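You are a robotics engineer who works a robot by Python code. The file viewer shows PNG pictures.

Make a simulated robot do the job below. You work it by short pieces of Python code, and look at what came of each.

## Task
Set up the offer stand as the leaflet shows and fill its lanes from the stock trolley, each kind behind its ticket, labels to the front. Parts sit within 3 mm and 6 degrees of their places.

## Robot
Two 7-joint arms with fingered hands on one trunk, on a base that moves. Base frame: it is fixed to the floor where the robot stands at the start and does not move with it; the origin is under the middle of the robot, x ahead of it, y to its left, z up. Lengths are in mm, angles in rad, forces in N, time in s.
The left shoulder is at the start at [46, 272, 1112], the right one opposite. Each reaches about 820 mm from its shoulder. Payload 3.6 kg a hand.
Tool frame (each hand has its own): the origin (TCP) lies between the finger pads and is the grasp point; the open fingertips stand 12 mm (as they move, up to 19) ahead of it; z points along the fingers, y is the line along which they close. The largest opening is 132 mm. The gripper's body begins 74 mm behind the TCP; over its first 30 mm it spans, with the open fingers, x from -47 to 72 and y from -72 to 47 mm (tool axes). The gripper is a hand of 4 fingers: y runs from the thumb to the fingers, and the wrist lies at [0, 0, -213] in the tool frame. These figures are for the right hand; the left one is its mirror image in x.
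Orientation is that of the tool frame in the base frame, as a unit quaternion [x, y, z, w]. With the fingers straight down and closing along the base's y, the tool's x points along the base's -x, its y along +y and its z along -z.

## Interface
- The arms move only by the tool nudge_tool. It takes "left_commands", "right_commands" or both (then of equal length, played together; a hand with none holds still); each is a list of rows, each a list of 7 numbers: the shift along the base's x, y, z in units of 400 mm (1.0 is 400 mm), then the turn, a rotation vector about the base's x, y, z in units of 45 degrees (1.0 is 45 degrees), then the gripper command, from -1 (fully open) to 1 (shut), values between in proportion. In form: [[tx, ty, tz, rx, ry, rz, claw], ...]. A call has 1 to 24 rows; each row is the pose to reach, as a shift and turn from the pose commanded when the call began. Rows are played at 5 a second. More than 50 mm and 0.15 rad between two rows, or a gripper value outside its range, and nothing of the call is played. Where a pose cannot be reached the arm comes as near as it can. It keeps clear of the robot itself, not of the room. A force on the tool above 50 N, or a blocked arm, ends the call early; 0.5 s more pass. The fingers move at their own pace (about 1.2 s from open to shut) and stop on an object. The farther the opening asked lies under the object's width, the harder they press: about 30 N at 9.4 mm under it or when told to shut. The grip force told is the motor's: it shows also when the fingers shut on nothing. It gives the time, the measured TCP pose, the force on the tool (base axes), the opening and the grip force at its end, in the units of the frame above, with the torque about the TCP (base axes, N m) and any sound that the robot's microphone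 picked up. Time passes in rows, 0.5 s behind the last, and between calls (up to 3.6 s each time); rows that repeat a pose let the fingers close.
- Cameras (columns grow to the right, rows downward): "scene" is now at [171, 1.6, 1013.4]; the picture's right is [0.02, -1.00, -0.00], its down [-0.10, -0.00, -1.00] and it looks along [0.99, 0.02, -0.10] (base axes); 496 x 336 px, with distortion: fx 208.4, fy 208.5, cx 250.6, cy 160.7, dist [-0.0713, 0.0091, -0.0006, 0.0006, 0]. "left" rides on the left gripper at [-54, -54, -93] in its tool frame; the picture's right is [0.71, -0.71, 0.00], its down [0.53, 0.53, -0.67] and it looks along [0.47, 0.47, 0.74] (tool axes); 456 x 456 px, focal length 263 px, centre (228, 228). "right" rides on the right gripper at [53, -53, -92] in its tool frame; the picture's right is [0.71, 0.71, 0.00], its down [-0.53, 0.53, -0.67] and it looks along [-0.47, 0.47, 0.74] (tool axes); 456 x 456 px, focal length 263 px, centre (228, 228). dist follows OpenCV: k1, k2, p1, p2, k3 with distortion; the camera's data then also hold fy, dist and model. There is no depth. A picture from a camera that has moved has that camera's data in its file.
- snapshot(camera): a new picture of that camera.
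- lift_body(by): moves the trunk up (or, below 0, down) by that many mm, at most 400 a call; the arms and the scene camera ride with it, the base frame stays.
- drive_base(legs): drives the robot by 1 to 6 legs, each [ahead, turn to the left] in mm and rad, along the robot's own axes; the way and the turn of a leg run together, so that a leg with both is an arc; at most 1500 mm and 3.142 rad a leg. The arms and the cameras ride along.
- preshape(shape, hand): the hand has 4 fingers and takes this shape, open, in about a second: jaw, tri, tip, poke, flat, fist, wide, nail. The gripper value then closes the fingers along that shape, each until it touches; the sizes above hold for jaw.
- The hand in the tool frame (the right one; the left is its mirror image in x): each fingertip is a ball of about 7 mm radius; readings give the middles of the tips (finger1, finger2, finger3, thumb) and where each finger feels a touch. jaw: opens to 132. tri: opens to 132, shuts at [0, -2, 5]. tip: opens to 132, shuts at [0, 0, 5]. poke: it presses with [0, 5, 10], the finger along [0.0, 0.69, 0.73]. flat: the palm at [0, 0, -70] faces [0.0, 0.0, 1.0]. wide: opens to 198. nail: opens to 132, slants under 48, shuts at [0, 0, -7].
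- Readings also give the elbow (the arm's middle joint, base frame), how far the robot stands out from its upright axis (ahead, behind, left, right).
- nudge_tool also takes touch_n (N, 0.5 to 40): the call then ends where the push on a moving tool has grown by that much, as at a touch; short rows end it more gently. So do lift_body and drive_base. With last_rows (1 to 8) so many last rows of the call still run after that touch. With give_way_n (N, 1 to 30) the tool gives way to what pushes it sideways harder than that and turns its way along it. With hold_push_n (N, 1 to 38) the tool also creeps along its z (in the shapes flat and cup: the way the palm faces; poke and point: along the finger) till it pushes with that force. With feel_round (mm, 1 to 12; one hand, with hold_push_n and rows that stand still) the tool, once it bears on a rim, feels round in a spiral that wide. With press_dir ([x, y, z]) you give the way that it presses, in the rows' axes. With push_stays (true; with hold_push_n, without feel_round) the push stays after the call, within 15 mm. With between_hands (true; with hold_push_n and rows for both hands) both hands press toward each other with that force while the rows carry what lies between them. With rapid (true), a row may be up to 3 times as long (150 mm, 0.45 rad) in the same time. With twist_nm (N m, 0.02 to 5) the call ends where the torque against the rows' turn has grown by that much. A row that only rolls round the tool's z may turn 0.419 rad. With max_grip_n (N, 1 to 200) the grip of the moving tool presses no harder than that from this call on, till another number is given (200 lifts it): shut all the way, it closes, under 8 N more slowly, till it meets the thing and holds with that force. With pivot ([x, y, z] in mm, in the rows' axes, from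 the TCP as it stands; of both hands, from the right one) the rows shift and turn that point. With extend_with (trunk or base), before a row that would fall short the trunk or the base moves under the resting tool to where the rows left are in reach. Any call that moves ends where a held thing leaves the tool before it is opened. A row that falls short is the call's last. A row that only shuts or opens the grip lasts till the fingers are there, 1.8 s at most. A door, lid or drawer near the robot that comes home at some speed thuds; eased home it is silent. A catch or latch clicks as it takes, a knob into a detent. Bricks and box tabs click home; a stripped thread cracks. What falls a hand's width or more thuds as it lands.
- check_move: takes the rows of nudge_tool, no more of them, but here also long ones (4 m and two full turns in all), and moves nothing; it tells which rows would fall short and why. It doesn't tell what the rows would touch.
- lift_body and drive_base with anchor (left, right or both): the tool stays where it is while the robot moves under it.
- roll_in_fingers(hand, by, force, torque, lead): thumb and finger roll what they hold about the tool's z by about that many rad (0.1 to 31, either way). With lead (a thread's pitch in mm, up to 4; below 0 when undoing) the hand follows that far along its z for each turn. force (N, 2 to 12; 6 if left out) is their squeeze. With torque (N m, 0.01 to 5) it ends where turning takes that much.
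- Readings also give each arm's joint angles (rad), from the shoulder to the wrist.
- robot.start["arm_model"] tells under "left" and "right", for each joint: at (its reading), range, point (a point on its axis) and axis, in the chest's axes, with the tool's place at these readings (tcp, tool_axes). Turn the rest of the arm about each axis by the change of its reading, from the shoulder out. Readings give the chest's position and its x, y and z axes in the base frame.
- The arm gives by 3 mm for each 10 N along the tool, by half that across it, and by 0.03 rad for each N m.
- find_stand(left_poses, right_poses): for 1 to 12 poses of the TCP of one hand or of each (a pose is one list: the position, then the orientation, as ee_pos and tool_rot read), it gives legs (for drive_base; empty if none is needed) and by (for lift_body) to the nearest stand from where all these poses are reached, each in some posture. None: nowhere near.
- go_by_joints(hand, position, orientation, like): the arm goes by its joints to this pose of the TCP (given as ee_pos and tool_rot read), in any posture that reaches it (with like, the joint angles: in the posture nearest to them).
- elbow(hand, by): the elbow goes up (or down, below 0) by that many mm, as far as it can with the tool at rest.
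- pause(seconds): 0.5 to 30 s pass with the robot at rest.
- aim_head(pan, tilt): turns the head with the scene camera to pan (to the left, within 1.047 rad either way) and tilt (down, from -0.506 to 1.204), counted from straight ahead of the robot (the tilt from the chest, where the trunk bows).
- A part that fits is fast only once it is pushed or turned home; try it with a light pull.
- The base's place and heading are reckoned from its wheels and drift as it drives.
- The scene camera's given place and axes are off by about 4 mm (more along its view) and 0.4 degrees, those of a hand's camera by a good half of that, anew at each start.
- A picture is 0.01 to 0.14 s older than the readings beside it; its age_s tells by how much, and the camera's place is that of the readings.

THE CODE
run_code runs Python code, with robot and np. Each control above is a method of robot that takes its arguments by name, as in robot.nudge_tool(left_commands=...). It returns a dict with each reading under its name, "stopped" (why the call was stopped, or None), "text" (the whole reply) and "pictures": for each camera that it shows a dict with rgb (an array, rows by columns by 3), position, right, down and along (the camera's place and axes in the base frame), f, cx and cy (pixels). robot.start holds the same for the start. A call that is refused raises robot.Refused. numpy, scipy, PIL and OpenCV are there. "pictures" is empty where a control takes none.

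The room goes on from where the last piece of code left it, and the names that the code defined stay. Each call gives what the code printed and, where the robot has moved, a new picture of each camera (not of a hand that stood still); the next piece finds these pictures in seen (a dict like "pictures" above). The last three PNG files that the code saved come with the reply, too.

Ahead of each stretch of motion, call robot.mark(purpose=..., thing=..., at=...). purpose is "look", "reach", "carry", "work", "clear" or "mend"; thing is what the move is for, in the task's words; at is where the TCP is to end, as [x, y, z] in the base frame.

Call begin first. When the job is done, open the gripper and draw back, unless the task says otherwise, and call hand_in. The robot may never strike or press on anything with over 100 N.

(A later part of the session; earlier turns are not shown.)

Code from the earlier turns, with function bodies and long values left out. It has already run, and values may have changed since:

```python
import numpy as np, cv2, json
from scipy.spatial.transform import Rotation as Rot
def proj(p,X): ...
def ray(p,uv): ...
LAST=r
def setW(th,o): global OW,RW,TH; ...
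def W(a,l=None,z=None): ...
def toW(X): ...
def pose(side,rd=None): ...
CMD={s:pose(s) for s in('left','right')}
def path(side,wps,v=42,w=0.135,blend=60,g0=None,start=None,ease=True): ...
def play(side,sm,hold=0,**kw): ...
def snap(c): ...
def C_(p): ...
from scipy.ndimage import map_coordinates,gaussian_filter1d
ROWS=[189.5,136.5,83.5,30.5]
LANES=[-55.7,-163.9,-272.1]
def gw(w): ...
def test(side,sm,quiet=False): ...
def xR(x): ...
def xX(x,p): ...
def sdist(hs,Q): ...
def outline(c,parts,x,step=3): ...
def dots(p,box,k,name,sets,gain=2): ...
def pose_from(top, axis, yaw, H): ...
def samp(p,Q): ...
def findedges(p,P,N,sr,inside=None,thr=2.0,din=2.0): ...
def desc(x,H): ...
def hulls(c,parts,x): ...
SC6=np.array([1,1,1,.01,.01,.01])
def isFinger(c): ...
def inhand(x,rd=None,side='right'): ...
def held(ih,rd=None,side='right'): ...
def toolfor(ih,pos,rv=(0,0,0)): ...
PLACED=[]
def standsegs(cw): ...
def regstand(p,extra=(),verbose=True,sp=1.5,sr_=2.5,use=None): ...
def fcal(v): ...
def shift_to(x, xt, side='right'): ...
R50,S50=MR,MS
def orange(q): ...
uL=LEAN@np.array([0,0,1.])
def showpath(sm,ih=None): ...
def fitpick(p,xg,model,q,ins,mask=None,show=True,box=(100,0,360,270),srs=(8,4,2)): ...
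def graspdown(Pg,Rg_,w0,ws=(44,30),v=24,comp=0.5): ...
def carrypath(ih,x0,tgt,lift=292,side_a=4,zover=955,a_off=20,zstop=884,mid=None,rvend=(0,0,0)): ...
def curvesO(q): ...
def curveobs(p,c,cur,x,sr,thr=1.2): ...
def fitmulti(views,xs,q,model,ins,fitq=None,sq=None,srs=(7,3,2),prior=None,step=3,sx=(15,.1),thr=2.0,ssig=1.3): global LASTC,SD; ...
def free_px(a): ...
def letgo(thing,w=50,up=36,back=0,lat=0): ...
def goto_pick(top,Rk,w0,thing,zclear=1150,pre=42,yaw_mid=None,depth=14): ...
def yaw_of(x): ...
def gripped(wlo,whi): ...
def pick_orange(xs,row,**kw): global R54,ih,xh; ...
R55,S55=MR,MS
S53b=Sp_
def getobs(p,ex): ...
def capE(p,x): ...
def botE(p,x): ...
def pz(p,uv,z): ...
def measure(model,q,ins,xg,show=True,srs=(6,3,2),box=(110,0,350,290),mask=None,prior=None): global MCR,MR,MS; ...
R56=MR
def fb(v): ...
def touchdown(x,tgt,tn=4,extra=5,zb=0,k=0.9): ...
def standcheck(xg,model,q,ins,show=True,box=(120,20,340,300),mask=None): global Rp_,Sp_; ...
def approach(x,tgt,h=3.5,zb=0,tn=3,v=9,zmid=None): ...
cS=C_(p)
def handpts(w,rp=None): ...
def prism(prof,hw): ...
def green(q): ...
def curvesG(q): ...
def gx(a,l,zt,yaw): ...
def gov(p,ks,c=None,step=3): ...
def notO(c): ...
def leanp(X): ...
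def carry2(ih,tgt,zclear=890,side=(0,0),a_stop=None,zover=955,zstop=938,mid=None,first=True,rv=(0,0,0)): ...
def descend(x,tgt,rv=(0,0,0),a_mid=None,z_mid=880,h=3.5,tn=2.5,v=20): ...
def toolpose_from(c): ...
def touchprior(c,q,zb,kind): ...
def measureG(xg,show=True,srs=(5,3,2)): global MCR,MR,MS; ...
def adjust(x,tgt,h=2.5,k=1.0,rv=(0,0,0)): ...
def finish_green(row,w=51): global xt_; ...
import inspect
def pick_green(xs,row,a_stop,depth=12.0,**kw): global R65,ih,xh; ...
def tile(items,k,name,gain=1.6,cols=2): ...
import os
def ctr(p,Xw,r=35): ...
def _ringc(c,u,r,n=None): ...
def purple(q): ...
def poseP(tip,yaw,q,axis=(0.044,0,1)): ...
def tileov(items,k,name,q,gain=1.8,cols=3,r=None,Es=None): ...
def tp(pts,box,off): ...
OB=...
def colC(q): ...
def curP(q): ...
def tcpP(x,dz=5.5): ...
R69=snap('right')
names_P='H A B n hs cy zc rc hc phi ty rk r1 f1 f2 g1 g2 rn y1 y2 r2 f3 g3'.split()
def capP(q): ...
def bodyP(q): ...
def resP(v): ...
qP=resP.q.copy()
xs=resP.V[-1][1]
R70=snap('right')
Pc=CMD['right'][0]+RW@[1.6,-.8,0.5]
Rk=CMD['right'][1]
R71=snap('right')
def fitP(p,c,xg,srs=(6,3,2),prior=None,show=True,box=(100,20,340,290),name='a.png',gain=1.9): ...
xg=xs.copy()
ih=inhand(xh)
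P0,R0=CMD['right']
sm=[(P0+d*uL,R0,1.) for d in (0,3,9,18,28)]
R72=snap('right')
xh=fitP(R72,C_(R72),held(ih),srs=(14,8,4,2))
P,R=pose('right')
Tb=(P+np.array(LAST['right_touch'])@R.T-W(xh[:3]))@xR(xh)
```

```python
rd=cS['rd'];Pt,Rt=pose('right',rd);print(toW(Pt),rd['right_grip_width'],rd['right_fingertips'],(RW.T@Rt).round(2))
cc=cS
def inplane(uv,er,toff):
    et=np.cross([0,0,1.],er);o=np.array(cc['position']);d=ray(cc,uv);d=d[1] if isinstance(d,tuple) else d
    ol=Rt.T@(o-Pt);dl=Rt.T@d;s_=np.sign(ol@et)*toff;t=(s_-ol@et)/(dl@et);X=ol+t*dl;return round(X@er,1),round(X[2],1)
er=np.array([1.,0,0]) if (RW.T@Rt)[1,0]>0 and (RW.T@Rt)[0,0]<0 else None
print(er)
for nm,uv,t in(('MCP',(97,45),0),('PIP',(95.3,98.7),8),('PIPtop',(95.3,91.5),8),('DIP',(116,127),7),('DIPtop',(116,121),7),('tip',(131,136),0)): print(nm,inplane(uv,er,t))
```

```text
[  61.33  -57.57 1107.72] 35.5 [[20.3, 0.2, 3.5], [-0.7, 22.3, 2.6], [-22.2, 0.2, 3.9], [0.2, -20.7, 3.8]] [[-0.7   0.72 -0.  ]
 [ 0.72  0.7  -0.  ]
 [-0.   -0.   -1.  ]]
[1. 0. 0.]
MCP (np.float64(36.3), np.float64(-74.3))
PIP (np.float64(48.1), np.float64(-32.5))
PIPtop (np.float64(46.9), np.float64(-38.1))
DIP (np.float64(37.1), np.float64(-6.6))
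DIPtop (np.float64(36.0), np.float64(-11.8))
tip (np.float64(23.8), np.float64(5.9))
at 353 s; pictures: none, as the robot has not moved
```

```python
def handpts(rt):
    S=[];rp=45+(rt-20.3)*.62;rdp=34+(rt-20.3)*.85
    for er in ([1,0],[0,1],[-1,0],[0,-1]):
        for (r0,z0,r1,z1,rad) in ((33.5,-76,rp,-35,8.5),(rp,-35,rdp,-9,8),(rdp,-9,rt,3.5,7.3)):
            for t in np.linspace(0,1,9): r=r0+(r1-r0)*t;S.append([er[0]*r,er[1]*r,z0+(z1-z0)*t,rad])
    for th in np.linspace(0,2*np.pi,36,endpoint=False):
        for z in (-79,-90,-105,-120,-140,-170): S.append([39*np.cos(th)*(1 if z>-110 else .88),39*np.sin(th)*(1 if z>-110 else .88),z,6.])
    S.append([53,-53,-100,22.])
    return np.array(S)
BOX={}
for i,(m_,x_) in enumerate(PLACED[4:8]):
    a0,l0=x_[0],x_[1]
    BOX['noz%d'%i]=([a0-7,l0-46.5,1108],[a0+7,l0-33,1123.5]);BOX['head%d'%i]=([a0-12.8,l0-33.5,1103],[a0+12.8,l0+33,1125]);BOX['trig%d'%i]=([a0-5,l0-41,1055],[a0+5,l0-25,1103])
BOX['bar']=([231,-340,1141],[243,10,1163]);BOX['sign']=([235,-335,1163],[239,5,1234])
def clear(P,R,rt=18.5):
    S=handpts(rt);X=(P+S[:,:3]@R.T-W(0,0,0))@RW;o={}
    for k,(lo,hi) in BOX.items():
        d=np.linalg.norm(np.maximum(0,np.maximum(np.array(lo)-X,X-np.array(hi))),axis=1)-S[:,3];g='hdr' if k in('bar','sign') else 'grn'
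        if d.min()<o.get(g,(1e9,))[0]: o[g]=(round(float(d.min()),1),k)
    return o
def clearpath(sm,rt=18.5):
    o=[clear(P,R,rt) for P,R,_ in sm];print('clear',{g:min((x[g][0],x[g][1],i) for i,x in enumerate(o)) for g in('grn','hdr')})
def rvP(yaw=0,ll=0,lf=0): return (Rot.from_rotvec([0,0,np.radians(yaw)])*Rot.from_rotvec([np.radians(ll),-np.radians(lf),0])).as_rotvec()
# refine model scale with the views before and at the grasp
views=[(R69,C_(R69),0,None),(R70,C_(R70),0,None),(R71,C_(R71),1,None),(R72,C_(R72),2,None)]
xg=xs.copy();xg[:3]+=[.7,-.3,.3]
x71=fitP(R71,C_(R71),xg,show=False)
xx,q2,Es,rs=fitmulti(views,[xg,x71,xh],qP,purple,None,fitq=[0,1,2,3,4,5,6,7,8,10,12,13,14,18,19,20],sq=[3,1,1,.3,5,1,3,.3,1.5,2,1,.05,.08,1.5,2,1],srs=(3,2,2),
   prior=lambda X:np.r_[(Rot.from_rotvec(X[0][3:]).as_matrix()[:2,2]-[0.044,0])/.004,(X[0][2]-581.9)/1.5])
print({n:(float(round(a,2)),float(round(b,2))) for n,a,b in zip(names_P,q2,qP)},rs)
for x_ in xx: print(desc(x_,q2[0]),toW(xX(x_,colC(q2))))
tileov([(R69,xx[0]),(R70,xx[0]),(R71,xx[1]),(R72,xx[2])],3,'a.png',q2,r=155,cols=2,Es=[[e] for e in Es])
```

```text
bottom [ 161.6 -555.8  583.2] top [ 166.9 -553.9  820.3] lean(a,l) [1.3  0.45] yaw -96.3 [(108, 0.4)] collar [ 192.15 -557.09  785.75]
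{'H': (237.71, 237.2), 'A': (44.68, 44.48), 'B': (23.92, 23.75), 'n': (3.26, 3.03), 'hs': (129.95, 129.97), 'cy': (25.78, 26.12), 'zc': (196.42, 195.79), 'rc': (15.07, 15.35), 'hc': (14.75, 14.85), 'phi': (-0.0, -0.0), 'ty': (5.59, 6.53), 'rk': (13.5, 13.5), 'r1': (11.88, 11.24), 'f1': (0.89, 0.88), 'f2': (0.39, 0.41), 'g1': (0.83, 0.83), 'g2': (0.7, 0.7), 'rn': (14.83, 14.83), 'y1': (-2.74, -1.4), 'y2': (-10.75, -11.2), 'r2': (8.73, 8.03), 'f3': (0.04, 0.04), 'g3': (1.28, 1.28)} [(110, 0.76), (126, 0.44), (106, 0.28), (109, 0.46)]
bottom [ 156.1 -555.2  582.2] top [ 167.2 -555.1  819.6] lean(a,l) [2.66 0.02] yaw -92.4 [ 191.38 -556.21  784.52]
bottom [ 161.2 -556.5  581.5] top [ 167.6 -554.5  819.1] lean(a,l) [1.53 0.48] yaw -96.2 [ 192.34 -557.58  784.52]
bottom [ 173.7 -560.1  608.4] top [ 165.6 -552.9  845.9] lean(a,l) [-1.95  1.72] yaw -100.6 [ 192.08 -558.69  813.02]
at 353 s; pictures: a.png
```

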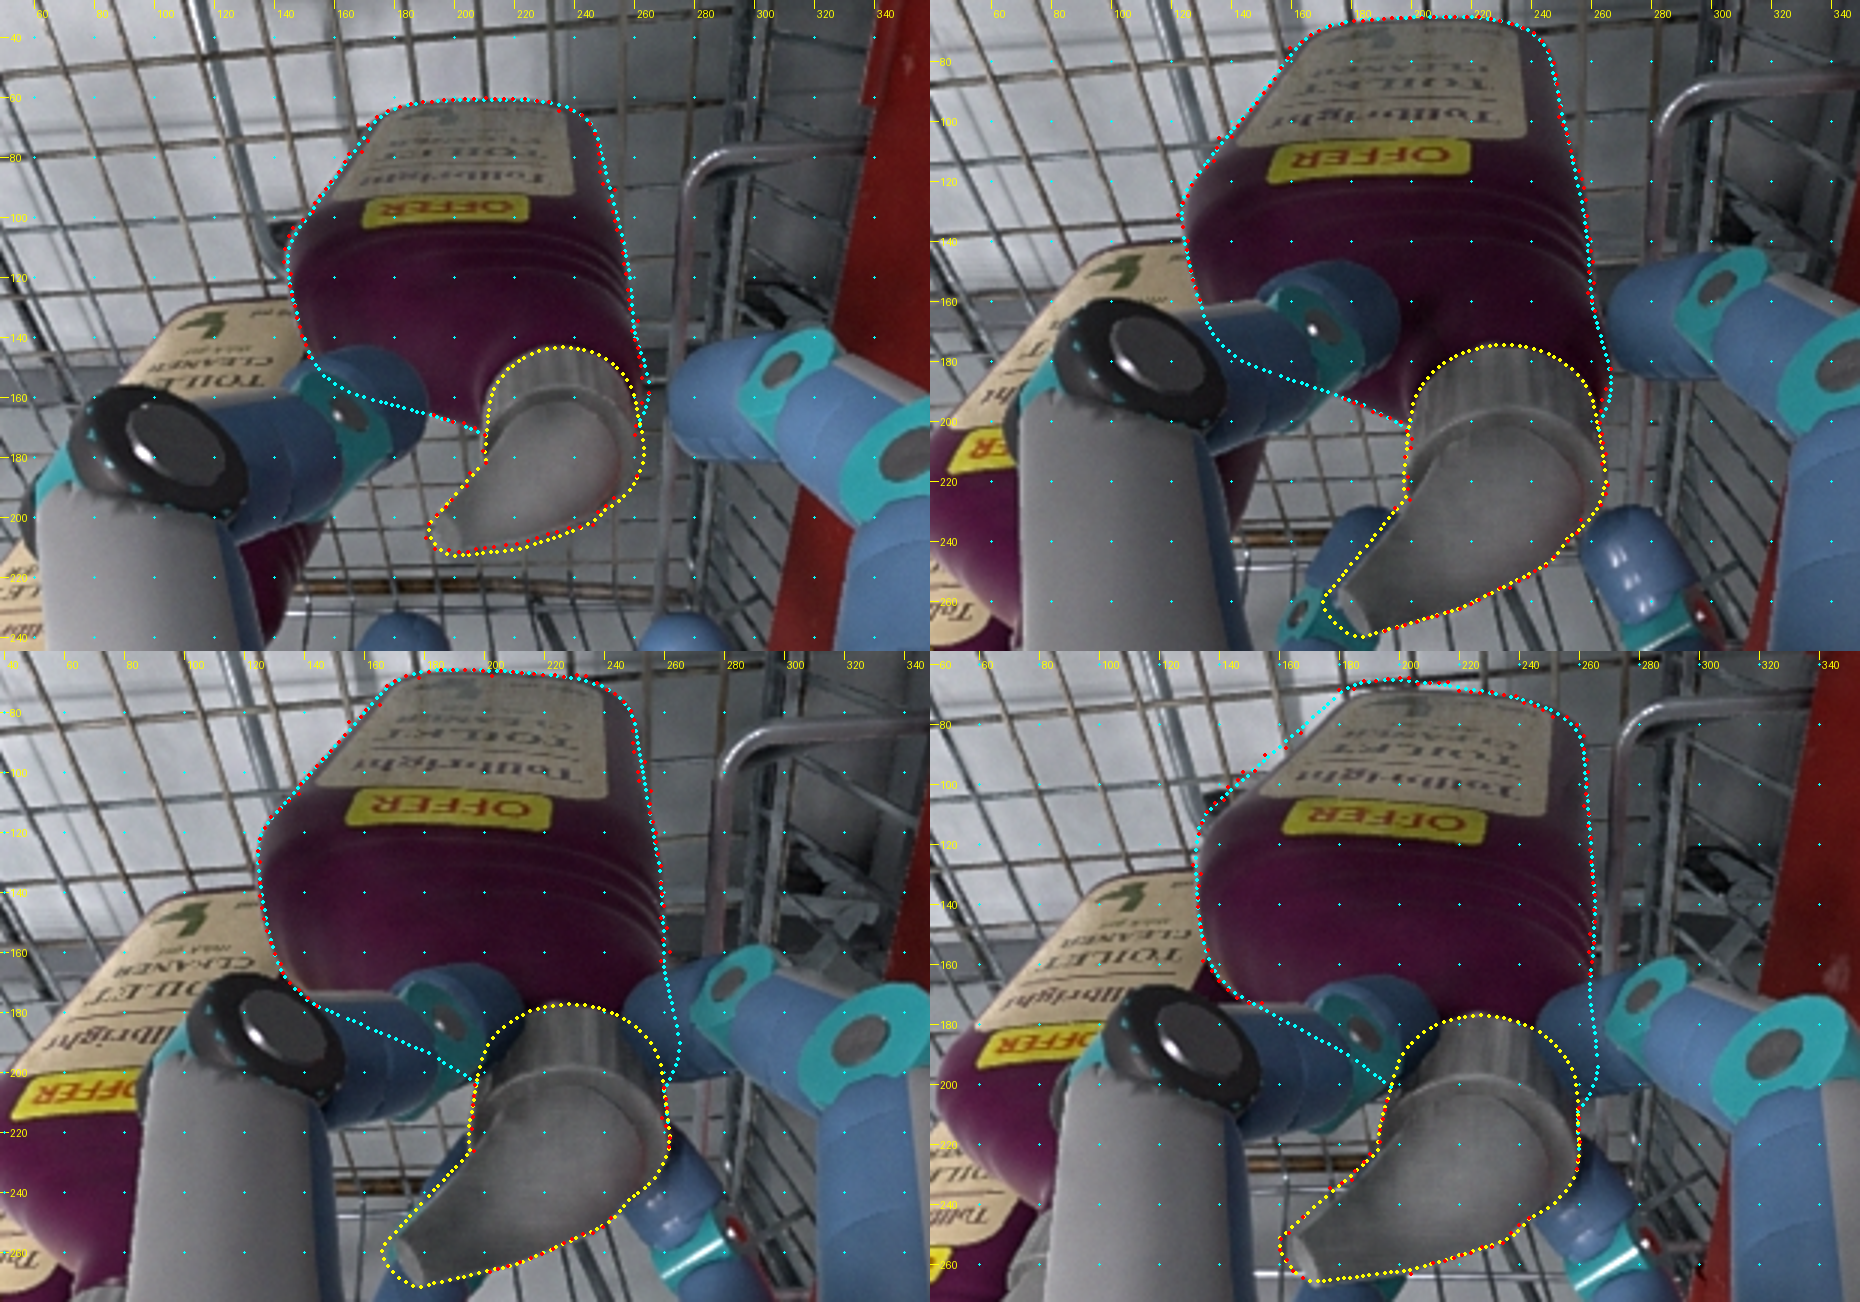

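```python
qP[[0,1,2,3,5,6,7,8]]=[237.4,44.5,23.8,3.15,25.9,196.1,15.15,14.8];qP[10]=6.8;qP[12]=11.5
xh=xx[2].copy();ih=inhand(xh)
def carry3(ih,row,a_stop,zclear=895,side=(0,0),zover=958,zstop=940,mid=None,first=True,ll=3.0,lf=0,dl=-1.5):
    P0,R0=CMD['right'];x0=held(ih);yaw0=yaw_of(x0);b0=toW(P0+R0@ih[0]);sd=RW@np.array([side[0],side[1],0.])
    lift=(zclear-b0[2])/uL[2];wps=[];v=[];bl=[]
    if first: wps+=[(P0+9*uL,R0,1.),(P0+70*uL+sd,R0,1.)];v+=[7,26];bl+=[4,20]
    wps+=[(P0+lift*uL+sd,R0,1.)];v+=[36];bl+=[30]
    b1=b0+lift*uL@RW+[side[0],side[1],0];a=a_stop;l=LANES[2]+dl
    m=mid if mid is not None else (0.5*b1[0]+0.5*min(a,150),b1[1]+min(125,.42*(l-b1[1])),zover-10)
    fr=min(.55,(m[1]-b1[1])/(l-b1[1])+.1)
    wps+=[(*toolfor(ih,m,rvP(yaw0*(1-fr),4)),1.),(*toolfor(ih,(.85*a+.15*min(m[0],a),l-35,zover-4),rvP(yaw0*.05,ll+.5)),1.),(*toolfor(ih,(a,l,zstop),rvP(0,ll,lf)),1.)]
    v+=[32,32,18];bl+=[50,18]
    return path('right',wps,v=v,w=.12,blend=bl)
sm=carry3(ih,0,168,first=False,lf=1.0);showpath(sm,ih);t=test('right',sm);clearpath(sm)
for ll,lf in((3,1.3),(2,1.3),(1,1.3),(0,1.3),(1,.7),(1,0)):
    P,R=toolfor(ih,(ROWS[0],LANES[2],854.5),rvP(0,ll,lf));print(ll,lf,toW(P),clear(P,R),clear(P,R,25))
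```

```text
[(174, -558, 627), (176, -558, 663), (177, -558, 699), (179, -558, 735), (180, -558, 771), (182, -558, 807), (183, -558, 843), (185, -556, 878), (183, -546, 898), (181, -533, 906), (179, -518, 913), (176, -502, 920), (174, -487, 927), (172, -471, 934), (171, -454, 939), (170, -437, 944), (168, -418, 948), (167, -398, 950), (167, -378, 951), (167, -357, 952), (168, -336, 953), (168, -315, 953), (168, -297, 949), (168, -282, 943), (168, -274, 940)]
25 rows: every row is in reach
clear {'grn': (31.1, 'noz0', 24), 'hdr': (15.9, 'sign', 18)}
3 1.3 [ 184.66 -255.95 1062.62] {'grn': (9.7, 'noz0'), 'hdr': (2.1, 'bar')} {'grn': (9.1, 'noz1'), 'hdr': (2.1, 'bar')}
2 1.3 [ 184.67 -252.32 1062.3 ] {'grn': (6.4, 'noz0'), 'hdr': (2.1, 'bar')} {'grn': (5.3, 'noz1'), 'hdr': (2.1, 'bar')}
1 1.3 [ 184.67 -248.69 1061.93] {'grn': (3.6, 'noz0'), 'hdr': (2.1, 'bar')} {'grn': (1.8, 'noz1'), 'hdr': (2.1, 'bar')}
0 1.3 [ 184.68 -245.07 1061.49] {'grn': (1.8, 'noz0'), 'hdr': (2.1, 'bar')} {'grn': (-0.7, 'noz1'), 'hdr': (2.1, 'bar')}
1 0.7 [ 186.84 -248.69 1061.97] {'grn': (6.0, 'noz0'), 'hdr': (-1.0, 'bar')} {'grn': (3.3, 'noz1'), 'hdr': (-1.0, 'bar')}
1 0 [ 189.38 -248.69 1061.98] {'grn': (8.5, 'noz1'), 'hdr': (-4.6, 'bar')} {'grn': (5.6, 'noz1'), 'hdr': (-4.6, 'bar')}
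at 353 s; pictures: scene
```

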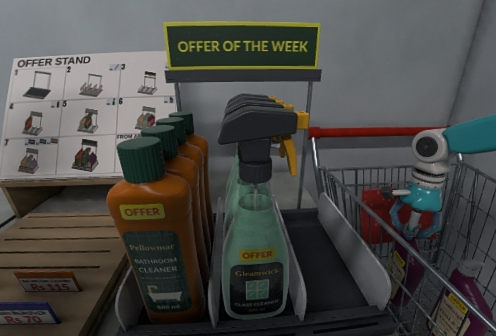

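```python
def measureP(xg,show=True,srs=(8,5,3,2),touch=True):
    global MR,MS,MCR
    MR=snap('right');MS=snap('scene');MCR=regstand(MR,[(purple(qP),xg)])
    P,R=toolpose_from(MCR);tc=np.array(LAST.get('right_touch',[]))
    def pr(X):
        x=X[0];Tb=(P+tc@R.T-W(x[:3]))@xR(x);return (Tb[:,:2].mean(0)-[0,qP[5]])/.6
    x=fitP(MR,MCR,xg,srs=srs,prior=pr if touch and len(tc)==4 else None,show=show,gain=2.2)
    if len(tc): print('touch in bottle',((P+tc@R.T-W(x[:3]))@xR(x)).mean(0),'tool',toW(P),'clear',clear(P,R))
    return x
robot.mark(purpose="carry",thing="purple bottle",at=W(185,-252,1062).tolist())
play('right',sm,hold=1)
xh=measureP(held(ih),srs=(10,5,3,2))
```

```text
right t 359.1 W [ 166.32 -257.97 1147.52] err [ 2.07 -0.52 -0.62] rot [0.001, -0.005, 0.004] F [ 0.13  0.7  -5.2 ] T [0.12, 0.02, -0.01] w 34.2 gf 29.5 stop None
   q [1.714, 0.723, -1.318, 1.452, 1.785, -1.642, 0.176] elbow [   5.68 -494.44 1337.22]
   ! right_touch: [[15.9, 0.3, 3.0], [0.4, 12.1, 2.1], [-13.8, -0.4, 2.4], [-0.1, -17.1, 3.5]]
   ! right joints allow a turn about the tool's z of: [3.316, -3.142]
right reg [-1.2 -0.  -0.1  0.1 -0.9 -0.6] {'D2': (5, 0.0), 'D3': (4, 0.25)}
bottom [ 170.2 -269.   943.2] top [ 161.6 -289.9 1179.5] lean(a,l) [-2.07 -5.04] yaw 1.8 [(111, 0.51)] collar [ 161.93 -261.1  1147.99]
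touch in bottle [  0.72  27.78 199.58] tool [ 163.96 -258.2  1147.03] clear {'grn': (31.0, 'noz0'), 'hdr': (26.9, 'sign')}
at 359 s; pictures: scene, right, a.png
```

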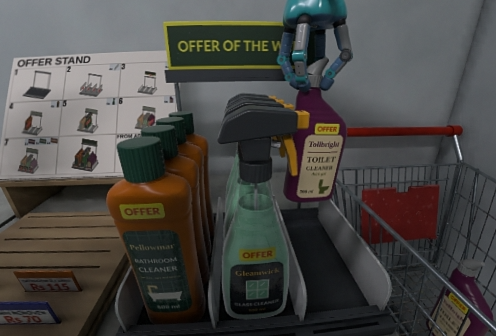

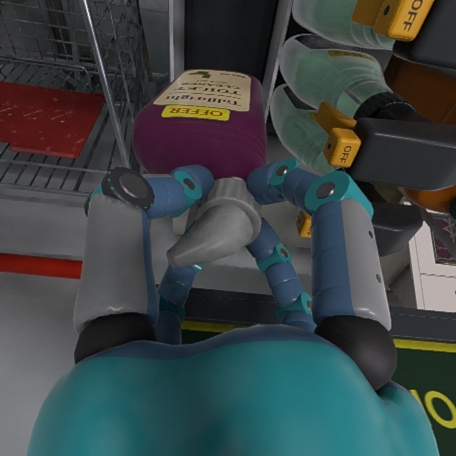

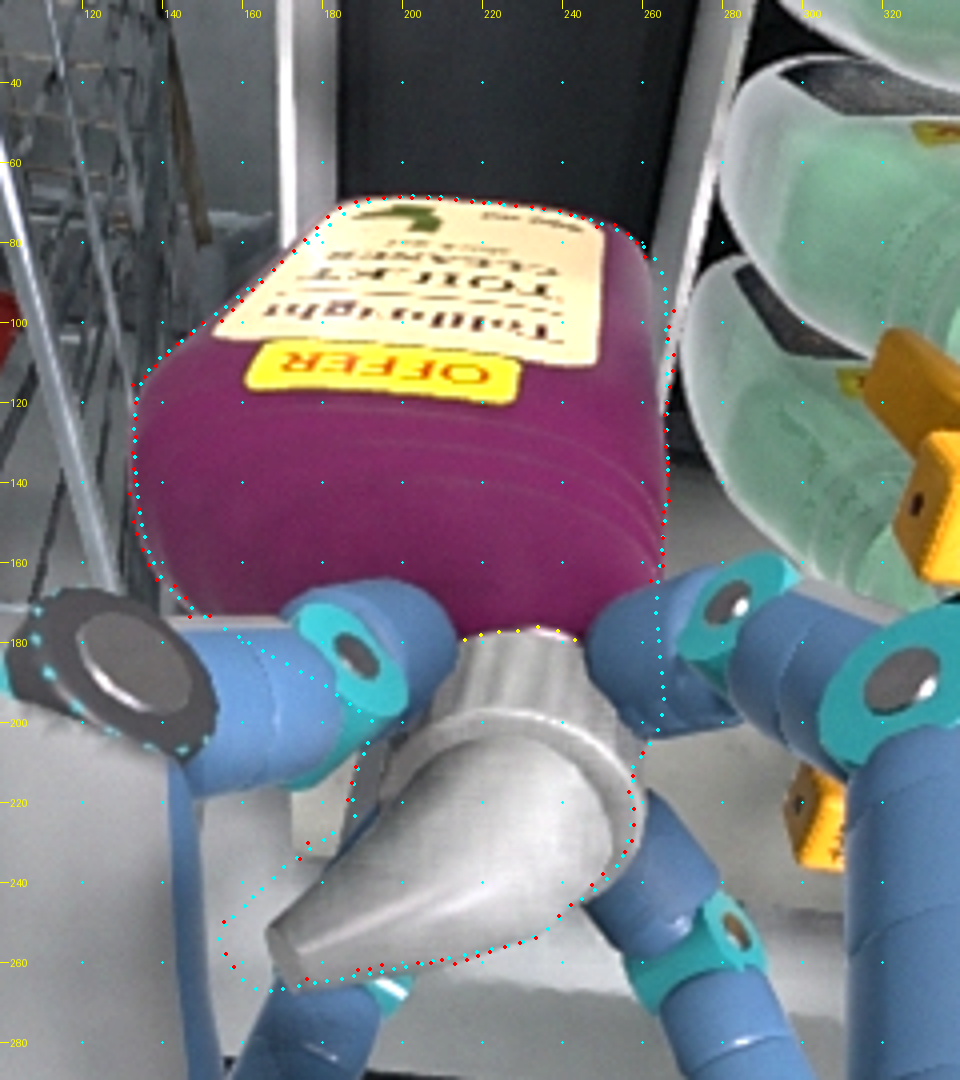

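```python
im=MR['rgb'].astype(int)
print([tuple(im[95,u]) for u in range(254,272)]);print([tuple(im[130,u]) for u in range(128,138)]);print([tuple(im[245,u]) for u in range(170,186)])
MCS=regstand(MS,[(purple(qP),xh)])
dots(MS,(270,40,370,215),7,'a.png',[(outline(MCS,purple(qP),held(ih),2)[0],'cyan')],gain=1.6)
dots(MR,(100,20,340,290),4,'b.png',[(outline(MCR,purple(qP),held(ih))[0],'cyan')],gain=1.6);print(desc(held(ih),qP[0]))
```

```text
[(np.int64(61), np.int64(39), np.int64(53)), (np.int64(60), np.int64(39), np.int64(53)), (np.int64(59), np.int64(40), np.int64(53)), (np.int64(60), np.int64(43), np.int64(54)), (np.int64(60), np.int64(45), np.int64(55)), (np.int64(61), np.int64(47), np.int64(56)), (np.int64(61), np.int64(49), np.int64(56)), (np.int64(64), np.int64(54), np.int64(60)), (np.int64(67), np.int64(60), np.int64(65)), (np.int64(62), np.int64(58), np.int64(62)), (np.int64(59), np.int64(58), np.int64(61)), (np.int64(58), np.int64(59), np.int64(60)), (np.int64(56), np.int64(57), np.int64(58)), (np.int64(55), np.int64(55), np.int64(57)), (np.int64(62), np.int64(61), np.int64(63)), (np.int64(99), np.int64(98), np.int64(99)), (np.int64(103), np.int64(102), np.int64(103)), (np.int64(107), np.int64(106), np.int64(108))]
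[(np.int64(46), np.int64(49), np.int64(50)), (np.int64(45), np.int64(48), np.int64(49)), (np.int64(46), np.int64(47), np.int64(49)), (np.int64(51), np.int64(47), np.int64(50)), (np.int64(55), np.int64(44), np.int64(50)), (np.int64(56), np.int64(38), np.int64(48)), (np.int64(49), np.int64(27), np.int64(41)), (np.int64(48), np.int64(22), np.int64(38)), (np.int64(50), np.int64(21), np.int64(39)), (np.int64(50), np.int64(19), np.int64(39))]
[(np.int64(87), np.int64(88), np.int64(89)), (np.int64(88), np.int64(89), np.int64(90)), (np.int64(83), np.int64(84), np.int64(86)), (np.int64(64), np.int64(65), np.int64(66)), (np.int64(44), np.int64(46), np.int64(46)), (np.int64(44), np.int64(44), np.int64(45)), (np.int64(47), np.int64(48), np.int64(48)), (np.int64(49), np.int64(50), np.int64(50)), (np.int64(51), np.int64(51), np.int64(52)), (np.int64(54), np.int64(55), np.int64(56)), (np.int64(58), np.int64(59), np.int64(59)), (np.int64(59), np.int64(60), np.int64(59)), (np.int64(57), np.int64(58), np.int64(58)), (np.int64(60), np.int64(61), np.int64(61)), (np.int64(62), np.int64(63), np.int64(63)), (np.int64(62), np.int64(62), np.int64(62))]
scene reg [-0.9  0.5  0.4 -0.2 -1.7  0.2] {'Bin': (2, 0.31), 'D1': (1, -1.01), 'D2': (1, 0.62), 'D3': (12, -0.29), 'Fin': (12, -0.0)}
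bottom [ 171.2 -274.   939.4] top [ 165.9 -286.6 1176.4] lean(a,l) [-1.29 -3.04] yaw 0.2
at 359 s; pictures: a.png, b.png
```

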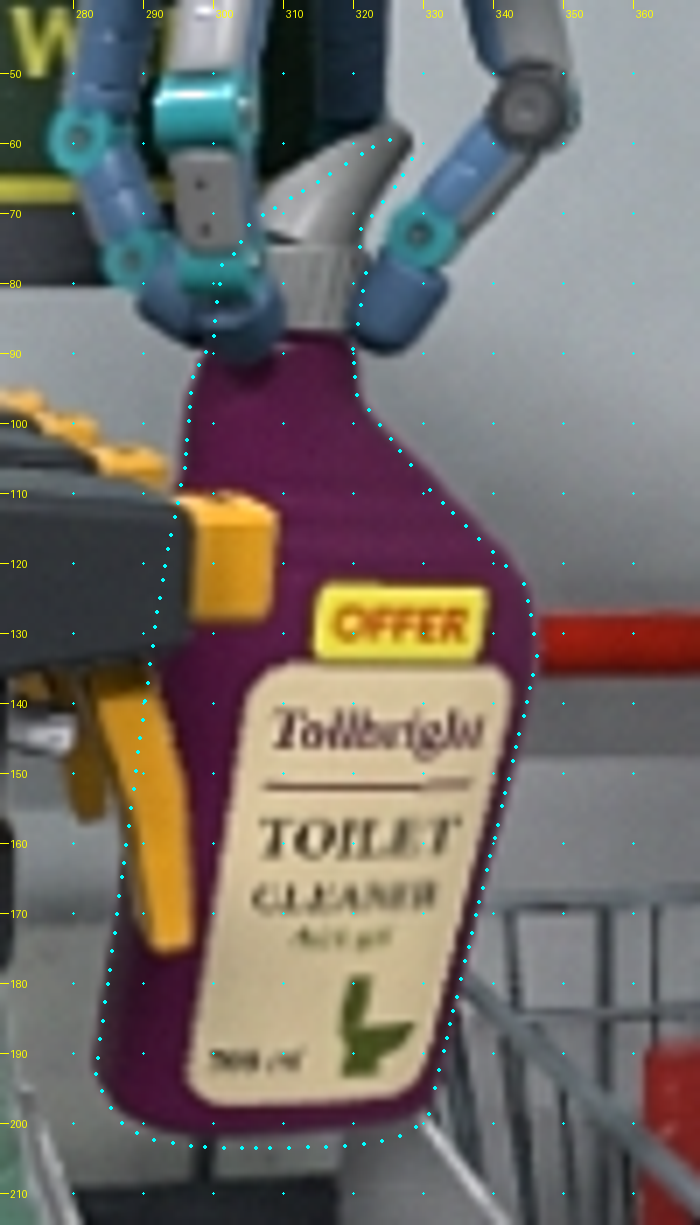

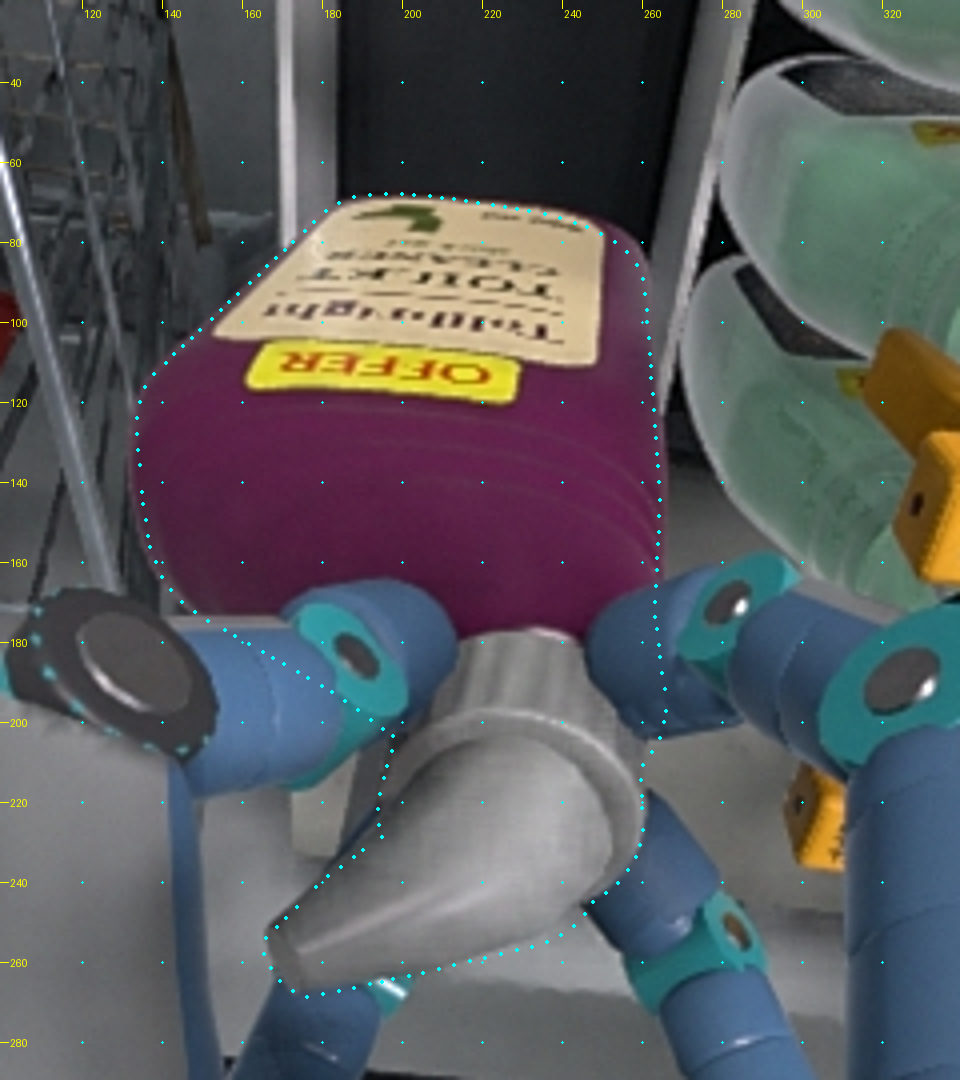

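```python
names_P=names_P[:23]+['yl','z0','z1','dB'];qP=np.r_[qP[:23],32.,12,121,0.]
def isP(c):
    R,G,B=c[...,0],c[...,1],c[...,2]
    return ((R-G>.09*G+1)&(B-G>.04*G+.5)&(R>.95*B))|((R>1.1*B)&(G>1.03*B)&(R<1.35*G)&(B>.55*R))
def labP(q,scene=False):
    A,B,n=q[1:4];yl,z0,z1=q[23:26];fx=lambda y:-(B+.2)*(1-np.abs(y/A)**n)**(1/n)
    y=np.linspace(-.78,.78,9)*yl;z=z0+(z1-z0)*np.linspace(.15,.88,8)
    X=[np.c_[fx(y),y,0*y+z1]]+[np.c_[0*z+fx(s*yl),0*z+s*yl,z] for s in(-1,1)];Tn=[np.c_[(fx(y+.5)-fx(y-.5)),0*y+1,0*y]]+[np.c_[0*z,0*z,0*z+1]]*2
    if scene: X.append(np.c_[fx(y),y,0*y+z0]);Tn.append(Tn[0])
    a,b=curP(q);return np.vstack(X+[a]),np.vstack(Tn+[b])
def labobs(p,c,q,x,sr):
    X,Tn=labP(q,p['cam']=='scene');a=proj(c,xX(x,X));t=proj(c,xX(x,X+.5*Tn))-a;t/=np.linalg.norm(t,axis=1)[:,None];N=np.c_[-t[:,1],t[:,0]]
    ctr_=proj(c,xX(x,[[-q[2],0,(q[24]+q[25])/2]]))[0];sg=np.sign(((ctr_-a)*N).sum(1));cc_=proj(c,xX(x,[[-q[7],q[5],q[6]+5]]))[0];sg[-7:]=np.sign(((cc_-a[-7:])*N[-7:]).sum(1));N=N*sg[:,None]
    s=np.arange(-sr-3,sr+3.01,.25);v=samp(p,a[:,None,None]+s[None,:,None,None]*N[:,None,None]+np.array([-1,0,1.])[None,None,:,None]*t[:,None,None]).mean(2)
    g=v[...,1];d=gaussian_filter1d(g,3,axis=1,order=1)*4;k=7
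    out_=np.roll(v,k,1);in_=np.roll(v,-k,1);pur=(out_[...,0]>1.12*out_[...,1])&(out_[...,2]>1.05*out_[...,1]);ok=pur&(in_[...,2]>.55*in_[...,0])&(in_[...,1]>.75*in_[...,0])&~isFinger(in_)
    sc=d*ok*(np.abs(s)<=sr)*(d>=np.roll(d,1,1))*(d>=np.roll(d,-1,1));i=np.clip(sc.argmax(1),1,len(s)-2);r=np.arange(len(a));good=sc.max(1)>2
    y0,y1,y2=d[r,i-1],d[r,i],d[r,i+1];off=np.clip(.5*(y0-y2)/(y0-2*y1+y2-1e-9),-1,1)*.25
    return np.where(good)[0],(a+(s[i]+off)[:,None]*N)[good],N[good]
def fitPP(views,xs,q,fitq=(),sq=(),srs=(6,3,2),prior=None,sx=(15,.1),lab=True):
    xs=[np.array(x,float) for x in xs];q=np.array(q,float);q0=q.copy();fitq=list(fitq);sq=np.array(sq,float);nx=6*len(xs);x00=[x.copy() for x in xs]
    for it_,sr in enumerate(srs):
        Es=[];Cs=[]
        for p,c,k in views:
            sc=p['cam']=='scene';s_=max(2,sr*.6) if sc else sr;P,N,I=outline(c,purple(q),xs[k],2 if sc else 3);b=I<6
            E1,_=findedges(p,P[b],N[b],s_,isP,thr=1.0,din=1.5 if sc else 2.5)
            E2=np.zeros((0,2))
            if it_>0 or len(srs)==1: E2,_=findedges(p,P[~b],N[~b],min(s_,2.5),None,thr=2.0)
            Es.append(np.r_[E1,E2]);Cs.append(labobs(p,c,q,xs[k],s_) if lab else (np.zeros(0,int),np.zeros((0,2)),np.zeros((0,2))))
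        ne=sum(len(E) for E in Es)+sum(len(c[0]) for c in Cs)
        def f(v):
            qq=q0.copy();qq[fitq]=q0[fitq]+v[nx:]*sq;m=purple(qq);X=v[:nx].reshape(-1,6)*SC6
            r=[sdist(hulls(c,m,X[k]),E)/(.9 if p['cam']=='scene' else .7) for (p,c,k),E in zip(views,Es) if len(E)]
            r+=[((proj(c,xX(X[k],labP(qq,p['cam']=='scene')[0][i]))-Q)*Nn).sum(1)/(.7 if p['cam']=='scene' else .4) for (p,c,k),(i,Q,Nn) in zip(views,Cs) if len(i)]
            r.append(v[nx:]*1.5);r+=[np.r_[(X[k]-x00[k])[:3]/sx[0],(X[k]-x00[k])[3:]/sx[1]] for k in range(len(xs))]
            if prior: r.append(prior(X))
            return np.concatenate(r)
        v=np.r_[(np.array(xs)/SC6).ravel(),(q-q0)[fitq]/sq]
        for it in range(5):
            r=f(v);J=np.array([(f(v+e*.03)-r)/.03 for e in np.eye(len(v))]).T
            w=np.ones(len(r));w[:ne]=1/(1+(r[:ne]/max(1.2,sr*1.5/(it+1)))**2)
            Hs=J.T@(J*w[:,None]);dv=-np.linalg.solve(Hs+.05*np.eye(len(v)),J.T@(w*r))
            v=v+dv/max(1,np.abs(dv[nx:]).max()/.7 if fitq else 0,np.abs(dv).max()/6)
            if np.abs(dv).max()<.03: break
        xs=list(v[:nx].reshape(-1,6)*SC6);q[fitq]=q0[fitq]+v[nx:]*sq
    global SD;SD=np.sqrt(np.diag(np.linalg.inv(Hs)))
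    rs=[(len(E),round(float(np.median(np.abs(sdist(hulls(c,purple(q),xs[k]),E)))),2),len(C[0])) for (p,c,k),E,C in zip(views,Es,Cs) if len(E)]
    return xs,q,Es,Cs,rs
def showP(p,c,x,q,E,C,name,gain=1.8):
    P=outline(c,purple(q),x,2.5)[0];lo=np.maximum(P.min(0)-22,0).astype(int);hi=(P.max(0)+22).astype(int);k=4 if p['cam']!='scene' else 6
    dots(p,(*lo,*hi),k,name,[(P,'cyan'),(proj(c,xX(x,labP(q,p['cam']=='scene')[0])),'cyan'),(E,'red'),(C[1],'blue')],gain=gain)
MR1,MS1,MCR1,MCS1=MR,MS,MCR,MCS
xg=held(ih);xg[2]+=3
xx,q2,Es,Cs,rs=fitPP([(MR,MCR,0),(MS,MCS,0)],[xg],qP,fitq=[0,1,2,3,4,5,6,8,10,13,14,18,19,21,23,24,25],sq=[5,1.5,1.2,.4,8,1.2,5,1.5,2,.06,.1,2,2,.05,3,5,6],srs=(6,4,3,2))
print({n:(float(round(a,2)),float(round(b,2))) for n,a,b in zip(names_P,q2,qP)},rs);print(desc(xx[0],q2[0]),toW(xX(xx[0],colC(q2))))
showP(MR,MCR,xx[0],q2,Es[0],Cs[0],'a.png');showP(MS,MCS,xx[0],q2,Es[1],Cs[1],'b.png')
```

```text
{'H': (234.71, 237.4), 'A': (45.36, 44.5), 'B': (24.17, 23.8), 'n': (3.2, 3.15), 'hs': (123.56, 129.97), 'cy': (27.07, 25.9), 'zc': (194.21, 196.1), 'rc': (15.15, 15.15), 'hc': (13.67, 14.8), 'phi': (-0.0, -0.0), 'ty': (7.14, 6.8), 'rk': (13.5, 13.5), 'r1': (11.5, 11.5), 'f1': (0.9, 0.88), 'f2': (0.44, 0.41), 'g1': (0.83, 0.83), 'g2': (0.7, 0.7), 'rn': (14.83, 14.83), 'y1': (-0.74, -1.4), 'y2': (-11.51, -11.2), 'r2': (8.03, 8.03), 'f3': (0.01, 0.04), 'g3': (1.28, 1.28), 'yl': (31.93, 32.0), 'z0': (11.92, 12.0), 'z1': (125.52, 121.0), 'dB': (0.0, 0.0)} [(105, 0.47, 20), (96, 0.25, 34)]
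bottom [ 170.5 -274.   944.2] top [ 163.6 -286.9 1178.5] lean(a,l) [-1.69 -3.15] yaw 4.3 [ 162.53 -258.08 1146.32]
at 359 s; pictures: a.png, b.png
```

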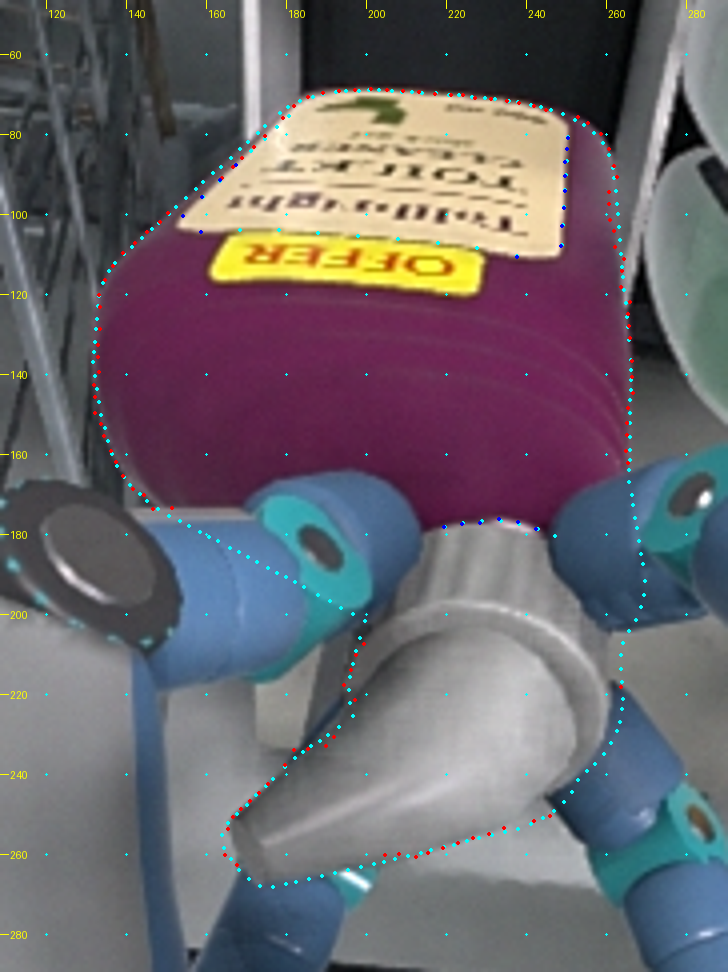

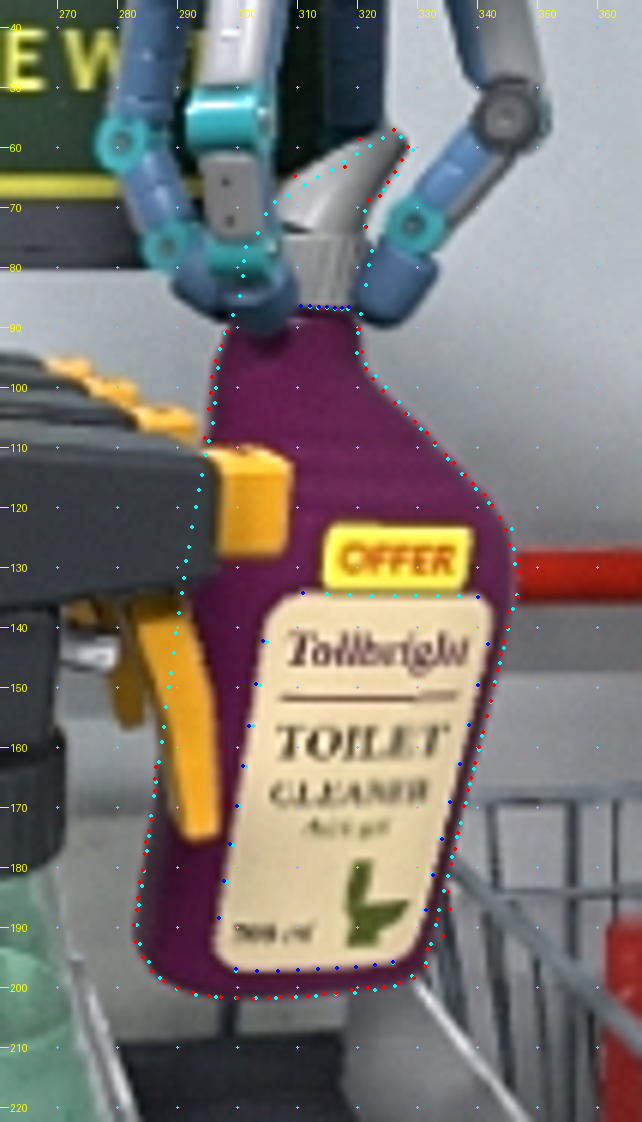

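```python
src=inspect.getsource(fitPP).replace("if prior: r.append(prior(X))","if prior: r.append(prior(X,qq))")
exec(src)
capm=tp([(643,820),(635,860),(600,895),(580,910),(530,935),(450,955),(370,975),(300,992),(278,975),(266,935),(290,905),(330,865),(370,820)],(100,20),(0,0))
cap70=tp([(362,700),(370,610),(410,562),(480,540),(560,558),(605,600),(624,700),(610,765),(570,815),(500,860),(420,893),(310,926),(280,905),(268,868),(310,822),(350,770)],(110,40),(0,0))
cap69=OB[-1][2]
def ext(X,q):
    return np.r_[sdist(hulls(MCR1,capP(q),X[0]),capm)/.6,sdist(hulls(C_(R70),capP(q),X[1]),cap70)/.6,(Rot.from_rotvec(X[1][3:]).as_matrix()[:2,2]-[0.044,0])/.005]
x70=pose_from((156.5,-555.2,583.5),(0.044,0,1),-92.4,0)
xx,q3,Es,Cs,rs=fitPP([(MR1,MCR1,0),(MS1,MCS1,0),(R70,C_(R70),1)],[xx[0],x70],q2,fitq=[0,1,2,3,4,5,6,7,8,10,12,13,14,18,19,20,21,22,23,24,25],sq=[5,1.5,1.2,.4,8,1.2,5,.3,1.5,2,1,.06,.1,2,2,1,.05,.4,3,5,6],srs=(4,3,2),prior=ext)
print({n:(float(round(a,2)),float(round(b,2))) for n,a,b in zip(names_P,q3,q2)},rs)
for x_ in xx: print(desc(x_,q3[0]),toW(xX(x_,colC(q3))))
showP(MR1,MCR1,xx[0],q3,Es[0],Cs[0],'a.png');showP(MS1,MCS1,xx[0],q3,Es[1],Cs[1],'b.png');showP(R70,C_(R70),xx[1],q3,Es[2],Cs[2],'c.png')
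P,R=toolpose_from(MCR1);print(((P+np.array(LAST['right_touch'])@R.T-W(xx[0][:3]))@xR(xx[0])).mean(0))
```

```text
{'H': (234.02, 234.71), 'A': (45.47, 45.36), 'B': (24.22, 24.17), 'n': (3.13, 3.2), 'hs': (122.99, 123.56), 'cy': (26.45, 27.07), 'zc': (193.95, 194.21), 'rc': (14.91, 15.15), 'hc': (14.77, 13.67), 'phi': (-0.0, -0.0), 'ty': (7.97, 7.14), 'rk': (13.5, 13.5), 'r1': (11.73, 11.5), 'f1': (0.9, 0.9), 'f2': (0.43, 0.44), 'g1': (0.83, 0.83), 'g2': (0.7, 0.7), 'rn': (14.83, 14.83), 'y1': (-2.1, -0.74), 'y2': (-10.27, -11.51), 'r2': (7.99, 8.03), 'f3': (-0.0, 0.01), 'g3': (0.98, 1.28), 'yl': (32.18, 31.93), 'z0': (11.89, 11.92), 'z1': (125.16, 125.52), 'dB': (0.0, 0.0)} [(105, 0.56, 22), (97, 0.29, 33), (85, 0.47, 13)]
bottom [ 170.6 -273.8  944.3] top [ 163.7 -287.5 1177.8] lean(a,l) [-1.68 -3.35] yaw 4.4 [ 162.59 -259.25 1146.66]
bottom [ 157.4 -556.4  585.4] top [ 166.8 -555.6  819.2] lean(a,l) [2.31 0.21] yaw -90.1 [ 191.96 -555.73  785.48]
[  0.09  26.69 198.94]
at 359 s; pictures: a.png, b.png, c.png
```

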